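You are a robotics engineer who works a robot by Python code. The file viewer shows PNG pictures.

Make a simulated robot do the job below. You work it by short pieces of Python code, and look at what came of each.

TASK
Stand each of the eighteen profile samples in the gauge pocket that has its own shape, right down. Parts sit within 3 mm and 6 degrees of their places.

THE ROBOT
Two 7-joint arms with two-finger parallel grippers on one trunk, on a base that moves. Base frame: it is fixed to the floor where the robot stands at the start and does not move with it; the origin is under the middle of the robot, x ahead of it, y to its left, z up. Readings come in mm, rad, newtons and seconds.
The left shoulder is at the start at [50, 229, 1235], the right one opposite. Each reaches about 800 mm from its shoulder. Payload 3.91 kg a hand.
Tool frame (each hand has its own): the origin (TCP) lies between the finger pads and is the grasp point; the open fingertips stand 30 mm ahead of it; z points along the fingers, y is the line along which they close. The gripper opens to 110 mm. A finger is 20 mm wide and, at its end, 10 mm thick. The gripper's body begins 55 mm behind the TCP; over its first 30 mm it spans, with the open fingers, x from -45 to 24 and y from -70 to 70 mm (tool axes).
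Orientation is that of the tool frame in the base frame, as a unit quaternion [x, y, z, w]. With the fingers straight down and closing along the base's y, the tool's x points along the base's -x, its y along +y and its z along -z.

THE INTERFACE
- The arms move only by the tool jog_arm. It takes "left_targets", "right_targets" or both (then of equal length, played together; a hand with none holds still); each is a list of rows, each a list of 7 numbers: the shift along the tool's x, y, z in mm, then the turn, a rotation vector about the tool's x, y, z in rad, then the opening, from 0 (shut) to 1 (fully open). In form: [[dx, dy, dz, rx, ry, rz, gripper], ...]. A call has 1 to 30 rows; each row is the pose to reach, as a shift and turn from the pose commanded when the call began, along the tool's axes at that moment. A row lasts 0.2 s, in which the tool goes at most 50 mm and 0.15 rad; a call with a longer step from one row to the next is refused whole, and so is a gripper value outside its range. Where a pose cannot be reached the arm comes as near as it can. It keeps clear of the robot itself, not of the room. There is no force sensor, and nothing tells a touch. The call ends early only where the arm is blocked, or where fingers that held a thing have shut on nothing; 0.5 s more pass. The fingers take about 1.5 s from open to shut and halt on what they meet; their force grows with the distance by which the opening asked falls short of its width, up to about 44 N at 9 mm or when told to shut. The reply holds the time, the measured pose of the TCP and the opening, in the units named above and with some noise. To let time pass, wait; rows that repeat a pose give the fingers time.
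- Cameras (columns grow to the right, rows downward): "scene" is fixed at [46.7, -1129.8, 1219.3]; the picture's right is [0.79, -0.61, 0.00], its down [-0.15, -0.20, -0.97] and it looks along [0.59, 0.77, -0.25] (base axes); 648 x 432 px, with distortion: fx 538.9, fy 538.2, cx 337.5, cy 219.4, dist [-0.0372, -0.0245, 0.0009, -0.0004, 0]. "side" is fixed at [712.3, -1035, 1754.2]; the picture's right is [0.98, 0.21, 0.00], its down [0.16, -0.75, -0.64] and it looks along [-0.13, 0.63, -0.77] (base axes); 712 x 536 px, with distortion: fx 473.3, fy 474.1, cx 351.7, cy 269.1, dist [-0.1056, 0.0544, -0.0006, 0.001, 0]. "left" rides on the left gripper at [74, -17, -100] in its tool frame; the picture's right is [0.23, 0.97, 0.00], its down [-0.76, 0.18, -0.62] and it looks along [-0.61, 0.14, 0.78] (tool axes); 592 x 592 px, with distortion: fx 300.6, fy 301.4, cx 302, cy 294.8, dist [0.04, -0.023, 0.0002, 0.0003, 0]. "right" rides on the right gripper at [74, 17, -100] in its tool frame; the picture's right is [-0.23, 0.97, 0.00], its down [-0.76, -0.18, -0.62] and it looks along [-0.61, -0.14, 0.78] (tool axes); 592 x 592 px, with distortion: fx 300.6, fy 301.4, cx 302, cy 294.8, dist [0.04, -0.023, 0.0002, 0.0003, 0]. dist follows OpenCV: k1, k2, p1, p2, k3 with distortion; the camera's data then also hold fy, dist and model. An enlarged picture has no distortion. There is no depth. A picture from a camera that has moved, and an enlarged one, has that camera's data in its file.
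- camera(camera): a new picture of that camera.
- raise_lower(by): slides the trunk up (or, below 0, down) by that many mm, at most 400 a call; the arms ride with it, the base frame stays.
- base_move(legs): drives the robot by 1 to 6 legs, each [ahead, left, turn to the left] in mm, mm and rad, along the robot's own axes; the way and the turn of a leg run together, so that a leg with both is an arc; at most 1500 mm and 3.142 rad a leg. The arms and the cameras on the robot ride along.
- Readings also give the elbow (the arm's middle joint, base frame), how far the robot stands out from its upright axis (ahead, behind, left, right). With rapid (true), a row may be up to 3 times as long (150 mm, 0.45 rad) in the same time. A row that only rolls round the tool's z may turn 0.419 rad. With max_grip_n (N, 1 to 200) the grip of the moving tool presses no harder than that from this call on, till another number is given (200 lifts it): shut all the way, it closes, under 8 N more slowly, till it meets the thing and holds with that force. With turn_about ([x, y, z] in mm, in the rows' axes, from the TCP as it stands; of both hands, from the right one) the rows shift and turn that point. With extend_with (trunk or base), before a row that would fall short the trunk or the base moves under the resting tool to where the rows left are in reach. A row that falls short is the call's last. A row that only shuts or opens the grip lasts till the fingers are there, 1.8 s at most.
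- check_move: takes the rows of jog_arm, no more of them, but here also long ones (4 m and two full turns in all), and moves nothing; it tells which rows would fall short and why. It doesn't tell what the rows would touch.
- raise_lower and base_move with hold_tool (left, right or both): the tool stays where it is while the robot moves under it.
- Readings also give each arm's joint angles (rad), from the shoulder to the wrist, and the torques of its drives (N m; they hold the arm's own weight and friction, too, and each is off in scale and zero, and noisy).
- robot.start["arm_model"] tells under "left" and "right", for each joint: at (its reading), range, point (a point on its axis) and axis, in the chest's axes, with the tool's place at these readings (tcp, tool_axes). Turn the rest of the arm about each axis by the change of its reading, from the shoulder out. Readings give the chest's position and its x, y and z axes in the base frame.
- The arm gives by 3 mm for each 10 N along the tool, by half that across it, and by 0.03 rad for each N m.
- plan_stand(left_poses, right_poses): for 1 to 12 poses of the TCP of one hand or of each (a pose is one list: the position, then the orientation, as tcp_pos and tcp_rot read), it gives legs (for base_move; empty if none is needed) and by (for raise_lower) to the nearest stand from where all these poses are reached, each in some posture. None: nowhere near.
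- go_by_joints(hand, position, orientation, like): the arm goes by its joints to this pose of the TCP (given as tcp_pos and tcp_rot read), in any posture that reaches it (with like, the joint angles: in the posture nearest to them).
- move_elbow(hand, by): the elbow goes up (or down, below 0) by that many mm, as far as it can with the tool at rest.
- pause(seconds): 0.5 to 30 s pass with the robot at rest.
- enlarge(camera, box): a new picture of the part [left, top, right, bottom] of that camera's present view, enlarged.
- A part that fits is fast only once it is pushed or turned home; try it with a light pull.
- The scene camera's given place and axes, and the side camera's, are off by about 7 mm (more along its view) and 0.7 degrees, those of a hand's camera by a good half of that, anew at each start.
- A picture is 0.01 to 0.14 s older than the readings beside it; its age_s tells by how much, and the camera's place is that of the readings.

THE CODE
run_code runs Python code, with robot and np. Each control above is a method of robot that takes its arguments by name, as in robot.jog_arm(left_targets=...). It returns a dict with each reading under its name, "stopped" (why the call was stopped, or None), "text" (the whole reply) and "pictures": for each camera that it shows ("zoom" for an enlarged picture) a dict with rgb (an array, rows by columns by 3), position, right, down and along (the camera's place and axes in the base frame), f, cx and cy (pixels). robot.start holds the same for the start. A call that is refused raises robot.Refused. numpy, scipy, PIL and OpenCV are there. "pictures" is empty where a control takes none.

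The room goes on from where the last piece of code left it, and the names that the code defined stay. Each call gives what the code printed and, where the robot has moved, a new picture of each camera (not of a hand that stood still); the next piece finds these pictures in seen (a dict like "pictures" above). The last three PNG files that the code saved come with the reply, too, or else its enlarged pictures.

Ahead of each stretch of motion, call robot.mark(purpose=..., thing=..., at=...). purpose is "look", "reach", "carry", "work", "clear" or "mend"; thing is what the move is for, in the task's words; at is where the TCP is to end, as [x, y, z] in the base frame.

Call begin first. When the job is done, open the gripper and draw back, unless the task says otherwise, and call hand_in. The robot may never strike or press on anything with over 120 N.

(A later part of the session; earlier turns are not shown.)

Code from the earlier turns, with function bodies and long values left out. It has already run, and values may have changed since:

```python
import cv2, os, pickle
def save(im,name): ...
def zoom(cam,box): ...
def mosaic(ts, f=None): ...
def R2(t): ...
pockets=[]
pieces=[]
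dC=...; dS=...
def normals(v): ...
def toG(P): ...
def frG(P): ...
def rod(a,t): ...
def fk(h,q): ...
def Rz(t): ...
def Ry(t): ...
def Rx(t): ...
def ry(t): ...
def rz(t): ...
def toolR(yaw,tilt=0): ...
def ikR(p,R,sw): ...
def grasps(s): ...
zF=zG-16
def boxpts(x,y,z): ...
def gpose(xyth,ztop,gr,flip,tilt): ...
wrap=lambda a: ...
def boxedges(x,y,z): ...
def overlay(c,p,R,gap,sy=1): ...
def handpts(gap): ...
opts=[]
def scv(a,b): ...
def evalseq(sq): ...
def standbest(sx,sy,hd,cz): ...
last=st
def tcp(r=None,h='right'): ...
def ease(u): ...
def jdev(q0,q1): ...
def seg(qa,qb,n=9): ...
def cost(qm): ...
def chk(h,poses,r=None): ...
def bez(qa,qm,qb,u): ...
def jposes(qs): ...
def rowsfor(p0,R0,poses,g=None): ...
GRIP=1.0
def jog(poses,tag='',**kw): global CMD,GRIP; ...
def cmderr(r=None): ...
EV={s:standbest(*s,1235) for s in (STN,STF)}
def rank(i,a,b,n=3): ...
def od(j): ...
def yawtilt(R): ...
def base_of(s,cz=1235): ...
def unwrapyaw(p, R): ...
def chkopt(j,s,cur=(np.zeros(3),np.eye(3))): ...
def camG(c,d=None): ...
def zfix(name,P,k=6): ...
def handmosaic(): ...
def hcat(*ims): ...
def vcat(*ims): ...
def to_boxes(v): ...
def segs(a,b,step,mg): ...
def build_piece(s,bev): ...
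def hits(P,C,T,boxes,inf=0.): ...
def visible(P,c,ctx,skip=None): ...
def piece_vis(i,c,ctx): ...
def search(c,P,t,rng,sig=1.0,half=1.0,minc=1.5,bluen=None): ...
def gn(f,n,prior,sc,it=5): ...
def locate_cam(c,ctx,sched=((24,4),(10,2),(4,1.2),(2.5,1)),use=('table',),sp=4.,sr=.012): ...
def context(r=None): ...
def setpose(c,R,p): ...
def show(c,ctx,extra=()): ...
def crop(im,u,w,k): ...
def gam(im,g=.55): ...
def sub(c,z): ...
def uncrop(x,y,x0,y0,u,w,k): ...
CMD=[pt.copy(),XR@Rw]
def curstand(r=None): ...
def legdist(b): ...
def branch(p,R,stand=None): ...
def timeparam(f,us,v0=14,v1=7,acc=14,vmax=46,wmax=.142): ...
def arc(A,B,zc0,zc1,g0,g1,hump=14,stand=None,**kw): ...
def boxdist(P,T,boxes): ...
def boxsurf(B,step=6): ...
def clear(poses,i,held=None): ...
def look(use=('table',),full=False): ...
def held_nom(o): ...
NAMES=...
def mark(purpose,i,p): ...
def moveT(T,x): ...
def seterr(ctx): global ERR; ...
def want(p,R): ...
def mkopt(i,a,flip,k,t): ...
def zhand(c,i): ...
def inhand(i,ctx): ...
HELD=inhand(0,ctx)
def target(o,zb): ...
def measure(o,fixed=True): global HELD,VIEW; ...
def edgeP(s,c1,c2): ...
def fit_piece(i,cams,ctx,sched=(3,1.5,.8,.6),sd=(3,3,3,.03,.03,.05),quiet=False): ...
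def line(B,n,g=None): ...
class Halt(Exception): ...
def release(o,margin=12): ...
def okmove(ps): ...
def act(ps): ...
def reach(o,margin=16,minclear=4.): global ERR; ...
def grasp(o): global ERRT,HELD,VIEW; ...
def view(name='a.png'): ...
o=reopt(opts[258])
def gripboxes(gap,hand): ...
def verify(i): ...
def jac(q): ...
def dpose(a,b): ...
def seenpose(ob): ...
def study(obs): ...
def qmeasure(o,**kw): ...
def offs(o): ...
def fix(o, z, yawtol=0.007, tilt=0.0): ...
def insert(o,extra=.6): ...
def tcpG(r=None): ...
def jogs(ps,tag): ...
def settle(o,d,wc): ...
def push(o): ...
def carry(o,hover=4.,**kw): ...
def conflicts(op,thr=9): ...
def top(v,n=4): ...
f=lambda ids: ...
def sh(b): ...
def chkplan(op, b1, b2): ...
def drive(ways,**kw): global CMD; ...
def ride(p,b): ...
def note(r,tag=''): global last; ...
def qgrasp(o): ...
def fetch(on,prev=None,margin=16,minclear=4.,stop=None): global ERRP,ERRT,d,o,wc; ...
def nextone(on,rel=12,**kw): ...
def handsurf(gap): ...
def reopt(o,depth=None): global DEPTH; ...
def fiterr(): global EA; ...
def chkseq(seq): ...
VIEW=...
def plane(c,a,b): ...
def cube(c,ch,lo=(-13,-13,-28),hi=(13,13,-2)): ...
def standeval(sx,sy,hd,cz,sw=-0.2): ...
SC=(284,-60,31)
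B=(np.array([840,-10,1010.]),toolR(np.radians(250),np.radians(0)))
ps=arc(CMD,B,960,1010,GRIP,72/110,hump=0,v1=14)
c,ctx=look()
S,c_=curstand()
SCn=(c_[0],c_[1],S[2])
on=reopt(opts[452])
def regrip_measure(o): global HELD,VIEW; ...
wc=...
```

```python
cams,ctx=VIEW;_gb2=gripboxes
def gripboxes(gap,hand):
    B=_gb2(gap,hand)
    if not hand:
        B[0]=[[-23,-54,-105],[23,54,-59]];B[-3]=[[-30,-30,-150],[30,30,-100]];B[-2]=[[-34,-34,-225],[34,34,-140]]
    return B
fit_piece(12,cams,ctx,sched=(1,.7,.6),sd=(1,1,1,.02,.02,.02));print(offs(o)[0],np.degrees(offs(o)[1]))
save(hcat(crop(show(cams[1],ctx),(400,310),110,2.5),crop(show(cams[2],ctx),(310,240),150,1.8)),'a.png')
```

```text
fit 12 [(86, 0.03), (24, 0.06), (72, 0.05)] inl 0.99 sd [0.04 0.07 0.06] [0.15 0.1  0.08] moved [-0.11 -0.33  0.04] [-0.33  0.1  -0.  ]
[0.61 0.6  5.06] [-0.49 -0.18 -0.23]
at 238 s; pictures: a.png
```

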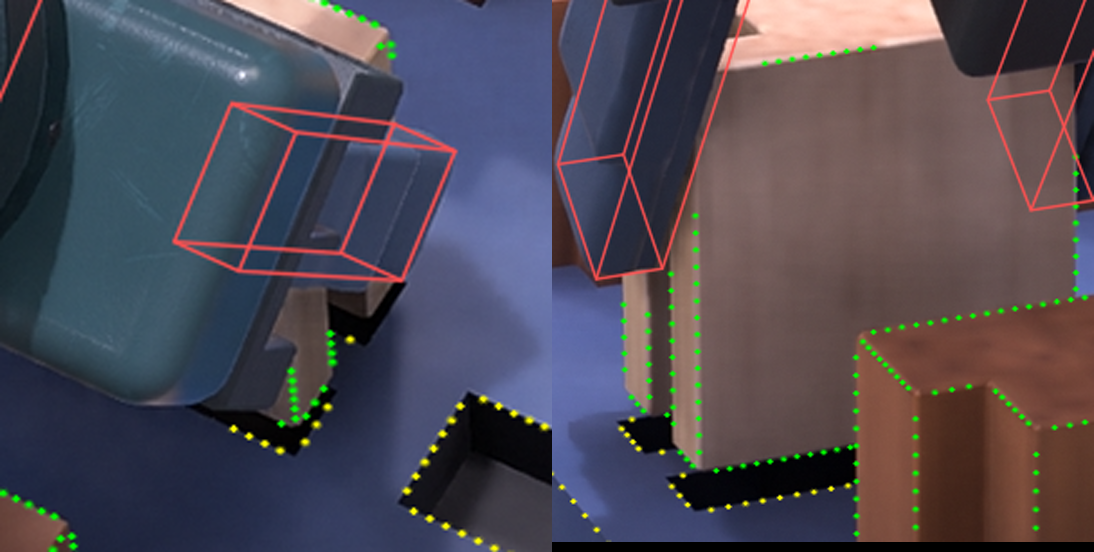

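```python
HELD=inhand(12,ctx);d=offs(o)[0]
try:
    settle(o,d,.7);gripboxes=_gb2;nextone(reopt(opts[207]),minclear=5.)
finally: view()
```

```text
239.3 OFFSET [-0.52 -0.58 -2.82] [-0.49 -0.26 -0.19] worst corner 0.68 inl 0.99 err [-1.51 -2.41 -0.62] [ 5.78 -0.1  -0.14]
240.1 OFFSET [ -0.19   0.37 -15.77] [-0.43 -0.62 -0.19] worst corner 0.46 inl 0.98 err [-2.05 -2.12  0.35] [ 5.71 -1.98  0.35]
DOWN 12 240.1
REACH 5 15 {'gauge': 7.3, 5: 8.0}
SEATED 12 [-0.55  0.43  0.27] yaw -0.14 [(177, 0.06), (164, 0.03)] inl 0.93
fit 5 [(140, 0.08), (131, 0.05), (159, 0.04)] inl 0.93 sd [0.03 0.05 0.05] [0.05 0.05 0.07] moved [ 0.08 -0.16 -0.  ] [-0.01 -0.01 -0.15]
gap 31.4 w 31.9
fit 5 [(102, 0.05), (85, 0.05), (131, 0.06)] inl 0.93 sd [0.03 0.04 0.05] [0.08 0.08 0.07] moved [-0.03  0.21  0.06] [-0.06 -0.04 -0.15]
CARRY 5 15 30 48 {'gauge': 17.7, 15: 14.5, 16: 17.4} at bottom {'gauge': 12.0}
[1.309, 2.087, -1.876, 2.347, -2.023, 0.993, 0.944]
249.8 OFFSET [-1.2  -0.04  4.62] [ 0.21 -0.17 -0.29] worst corner 1.28 inl 0.99 err [-1.9  -2.59  0.58] [ 8.6   0.91 -5.34]
at 250 s; pictures: scene, right, side, a.png
```

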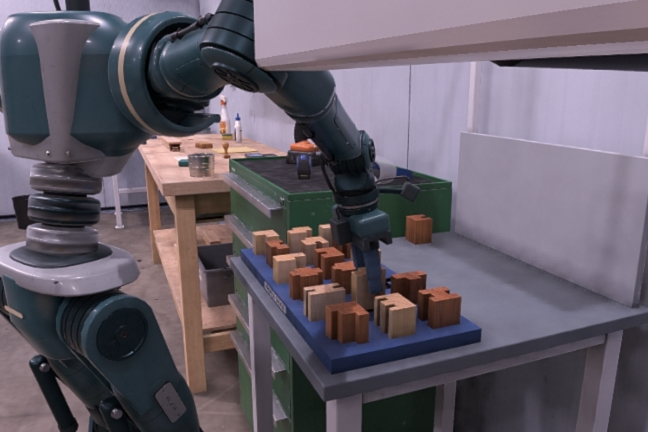

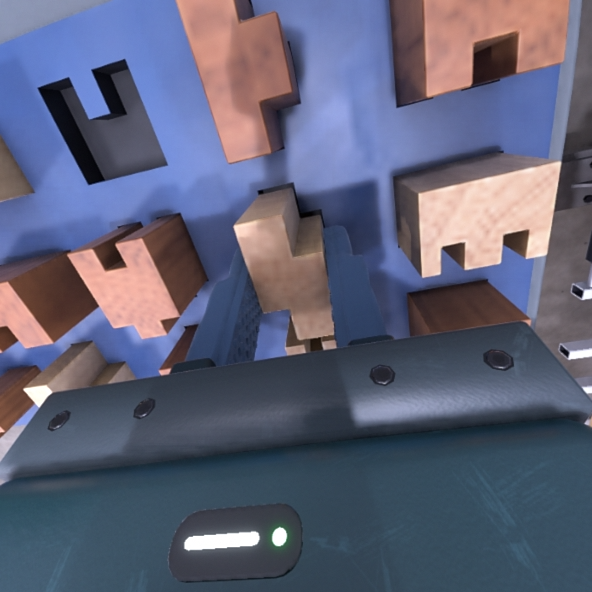

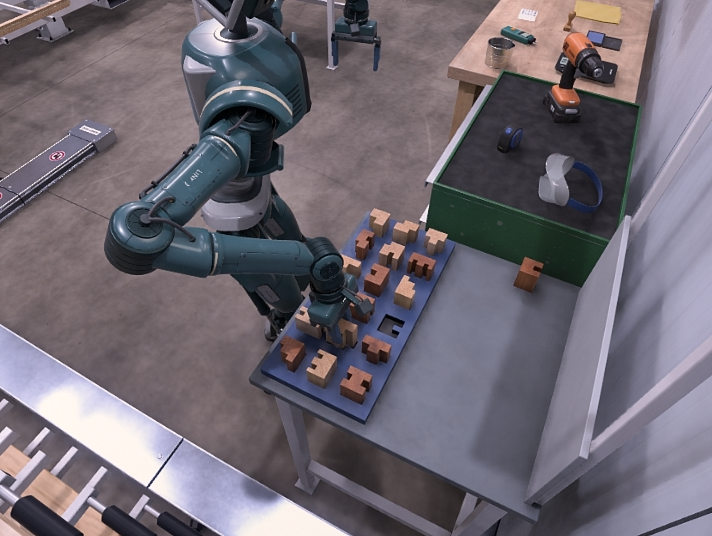

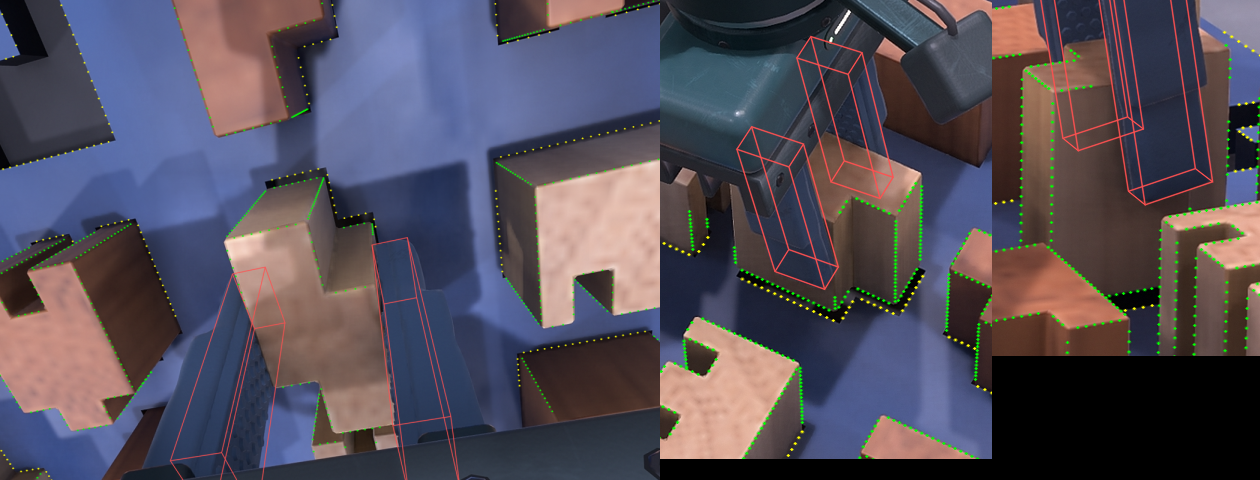

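```python
try:
    settle(o,d,wc);nextone(reopt(opts[104]),minclear=5.,stop='pre')
    try: qgrasp(o)
    except ValueError:
        if pieces[2]['state']!='held': raise
    regrip_measure(o);fiterr();ERRP=EA(o['P'][3]+[0,0,20]);carry(o,hover=5.,minclear=5);d,wc=qmeasure(o);print(pieces[2]['fit'])
finally: view()
```

```text
250.6 OFFSET [ 0.65 -0.7  -3.03] [-0.18 -0.26 -0.24] worst corner 0.83 inl 0.96 err [-1.32 -2.95 -0.15] [ 8.25  0.55 -4.56]
251.4 OFFSET [ -0.44  -0.01 -15.76] [-0.29 -0.14 -0.25] worst corner 0.51 inl 0.99 err [-1.69 -2.83  0.81] [ 7.09  1.21 -4.4 ]
DOWN 5 251.4
REACH 2 15 {'gauge': 5.6, 2: 8.0}
SEATED 5 [-0.6   0.31  0.25] yaw -0.23 [(138, 0.06), (107, 0.06)] inl 0.94
look n=117 med 0.32 inl 0.91 sd [0.87 0.89 0.76] | seen-read [-0.37  0.86 -1.89] [ 0.07  0.12 -0.03] | seen-cmd [ 2.59  2.42 -1.24] [ 0.46  0.21 -0.13]
fit 2 [(110, 0.18), (89, 0.32), (141, 0.08)] inl 0.76 sd [0.04 0.06 0.05] [0.05 0.05 0.12] moved [-0.01 -0.14 -0.06] [ 0.   -0.04  0.19]
gap 48.0 w 48.1

fit 2 [(107, 0.07), (132, 0.07)] inl 0.94 sd [0.05 0.08 0.06] [0.14 0.1  0.12] moved [ 0.52 -0.   -0.66] [ 0.07  0.04 -0.04]
look n=96 med 0.30 inl 0.90 sd [0.55 0.67 0.36] | seen-read [ 0.29  1.9  -1.83] [0.13 0.06 0.15] | seen-cmd [ 2.53  2.38 -1.84] [ 0.48 -0.23 -0.04]
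[-13.62  -0.01  58.22]
CARRY 2 14 30 48 {3: 14.2} at bottom {'gauge': 11.7, 3: 11.5}
[1.3, 1.733, -1.791, 2.3, -2.251, 1.075, 1.337]
260.9 OFFSET [ 0.05 -0.41  5.83] [-0.19  0.09 -0.02] worst corner 0.42 inl 0.99 err [ 0.81 -1.64  1.55] [ 3.95  6.6  -3.65]
{'info': [(97, 0.03), (170, 0.04), (82, 0.1)], 'sd': array([0.02, 0.04, 0.07, 0.  , 0.  , 0.  ]), 'inl': 0.9856733524355301, 'cost': np.float64(0.055043813675881376)}
at 261 s; pictures: scene, right, side, a.png
```

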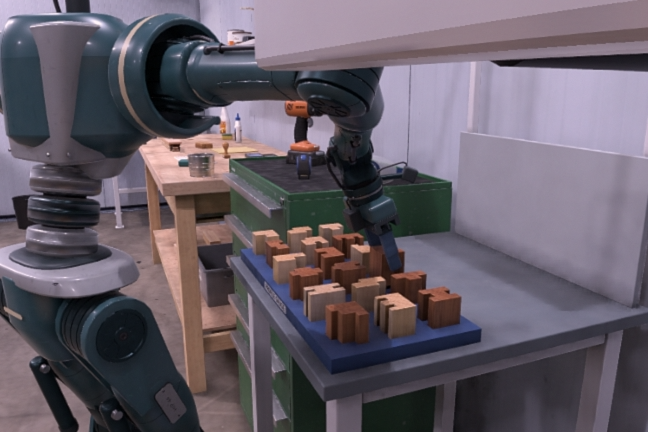

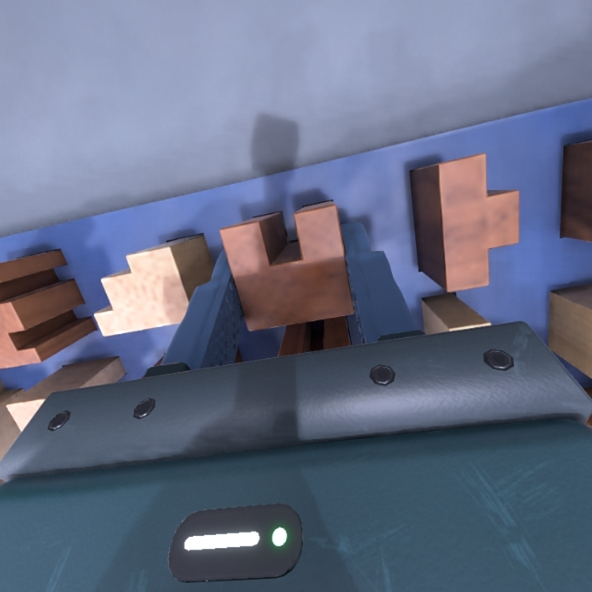

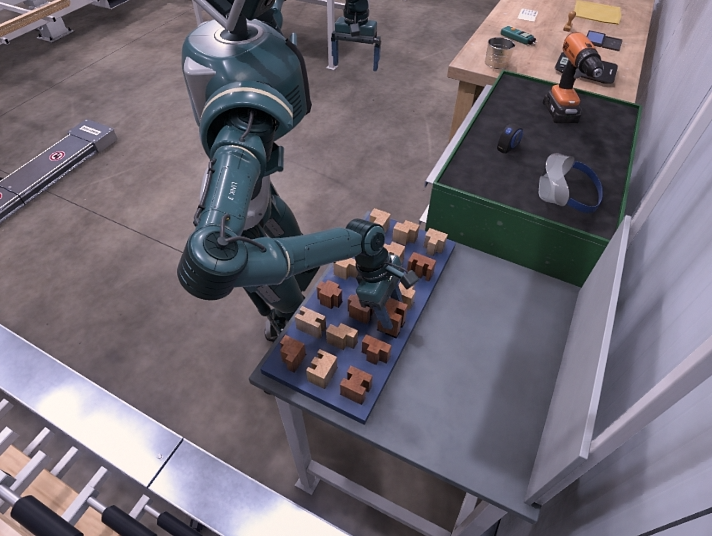

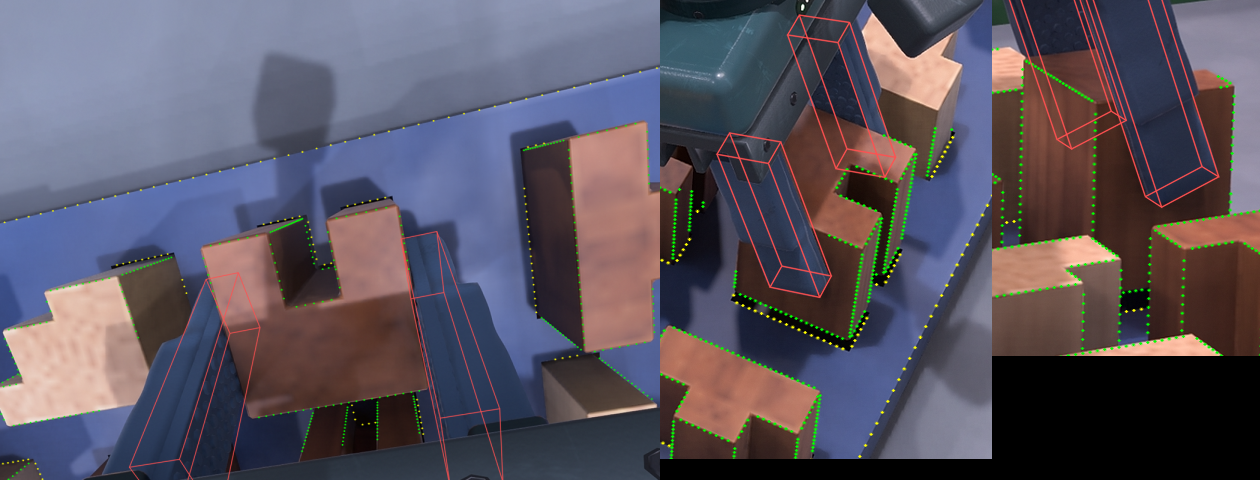

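```python
settle(o,d,wc);release(o)
B=(np.array([815,-240,1085.]),toolR(np.radians(180),np.radians(-5)));ps=arc(CMD,B,965,1085,GRIP,1.,hump=0,v1=12);print(len(ps),clear(act(ps[1:]),2))
okmove(ps);mark('clear',2,B[0]);jog(ps,'up');print(last['right_finger_gap'],last['t'])
c,ctx=look(full=True)
FS=mosaic([zoom('side',[x,y,x+118,y+89]) for y in (195,265,335) for x in (255,350)]);FC=mosaic([zoom('scene',[x,y,x+108,y+72]) for y in (212,262,305) for x in (232,310,385)])
FS,FC=camG(FS,dS),camG(FC,dC)
for i,s in enumerate(pieces):
    fit_piece(i,[c,FS,FC],ctx,sched=(2,1,.6),sd=(1,1,2,.01,.01,.03),quiet=True);R,t=s['T']
    yaw=min((wrap(np.arctan2(R[1,0],R[0,0])-k*np.pi/2) for k in s['ks']),key=abs)
    print('%2d %-18s P%-2d'%(i,NAMES[i],s['pk']),t-np.r_[pockets[s['pk']]['G'],zF],'yaw %.2f tilt %.2f'%(np.degrees(yaw),np.degrees(np.arccos(min(1,R[2,2])))),'n',sum(n for n,_ in s['fit']['info']),'inl %.2f'%s['fit']['inl'])
save(cv2.resize(FS['rgb'],None,fx=.7,fy=.7,interpolation=cv2.INTER_AREA),'a.png')
```

```text
261.6 OFFSET [-0.52 -0.05 -2.92] [-0.3  -0.05  0.02] worst corner 0.53 inl 0.99 err [ 0.21 -1.58  0.99] [ 4.11  4.95 -3.28]
262.5 OFFSET [  0.1    0.06 -16.09] [-0.25 -0.17 -0.04] worst corner 0.12 inl 0.98 err [ 0.17 -1.58  1.69] [ 4.48  3.94 -4.11]
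DOWN 2 262.5
7 {2: 17.6}
109.8 264.9
look n=2365 med 0.14 inl 0.98 sd [0.21 0.17 0.12] | seen-read [0.38 0.64 0.81] [ 0.07  0.1  -0.04] | seen-cmd [-0.31 -1.41  2.5 ] [0.15 0.14 0.15]
 0 narrow E           P5  [-0.07  0.1   0.06] yaw -0.40 tilt 0.56 n 401 inl 0.96
 1 square stepped     P15 [-0.16 -0.12 -0.  ] yaw -0.34 tilt 0.30 n 307 inl 0.94
 2 square U           P11 [0.11 0.17 0.02] yaw 0.08 tilt 0.08 n 456 inl 0.93
 3 long stepped       P8  [-0.54 -0.52  0.08] yaw -0.09 tilt 0.10 n 302 inl 0.94
 4 square H           P17 [0.13 0.17 0.02] yaw 0.13 tilt 0.11 n 539 inl 0.92
 5 narrow Z           P13 [-0.61  0.43  0.15] yaw -0.23 tilt 0.09 n 293 inl 0.96
 6 wide Z             P1  [-0.24  0.54  0.16] yaw 0.58 tilt 0.41 n 145 inl 0.99
 7 narrow L           P6  [-0.26  0.05  0.18] yaw -0.29 tilt 0.19 n 363 inl 0.89
 8 cross              P9  [-0.44 -0.17  0.1 ] yaw -0.36 tilt 0.49 n 386 inl 0.87
 9 wide U             P7  [0.11 0.49 0.08] yaw -0.12 tilt 0.15 n 452 inl 0.96
10 square L           P0  [-0.25 -0.04  0.02] yaw -0.38 tilt 0.21 n 142 inl 0.97
11 narrow notched     P3  [0.35 0.26 0.08] yaw 0.01 tilt 0.15 n 366 inl 0.91
12 narrow H           P12 [-0.61  0.49  0.17] yaw -0.09 tilt 0.02 n 430 inl 0.95
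13 square notched     P4  [-0.1  -0.06  0.06] yaw 0.27 tilt 0.25 n 346 inl 0.97
14 wide E             P16 [-0.14  0.19  0.13] yaw 0.24 tilt 0.08 n 427 inl 0.98
15 narrow T           P14 [0.23 0.32 0.07] yaw 0.35 tilt 0.15 n 372 inl 0.97
16 tongue-and-groove  P10 [-0.23  0.3   0.13] yaw -0.16 tilt 0.21 n 441 inl 0.88
17 square T           P2  [ 0.12 -0.33  0.02] yaw -0.25 tilt 0.24 n 267 inl 0.94
at 265 s; pictures: scene, right, side, a.png
```

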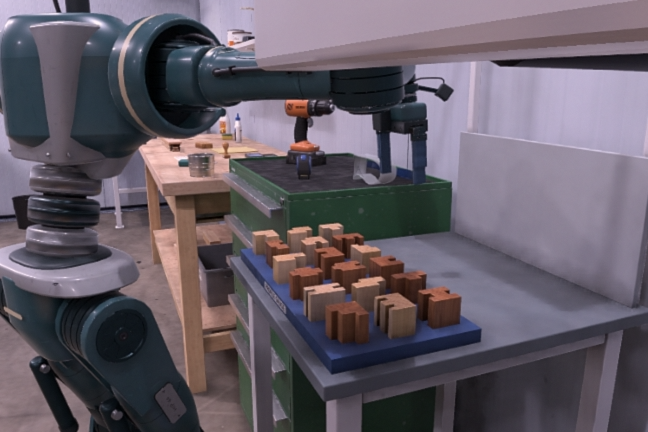

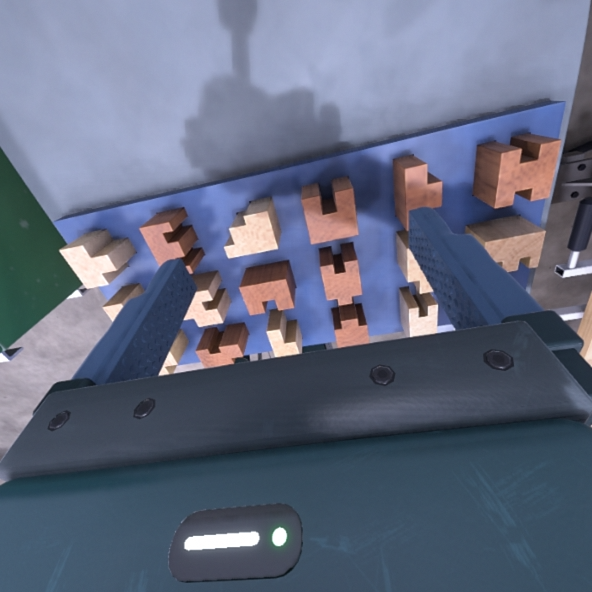

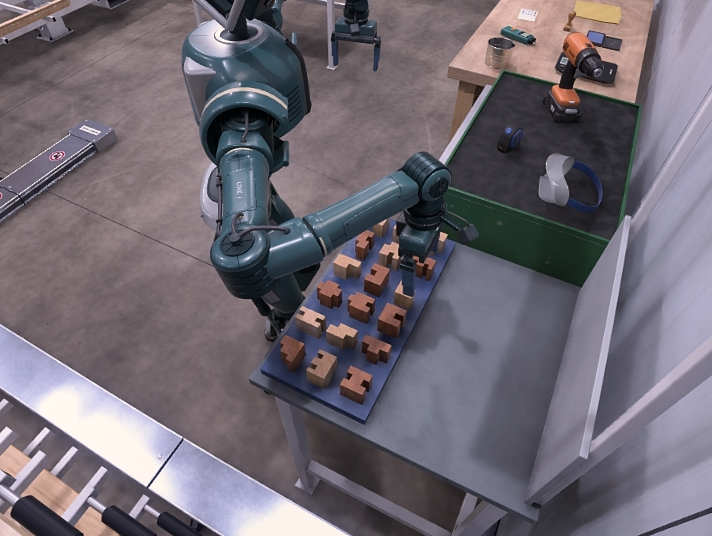

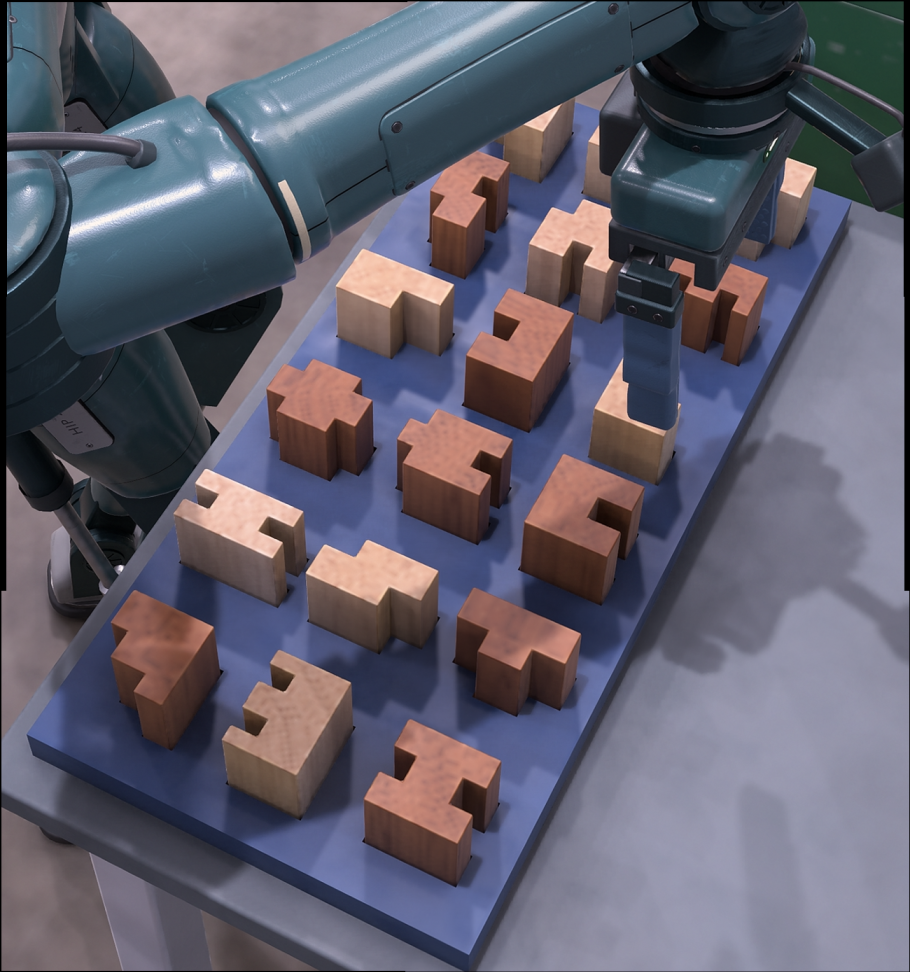

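Request:
hand_in()

```text
Handed in.
```

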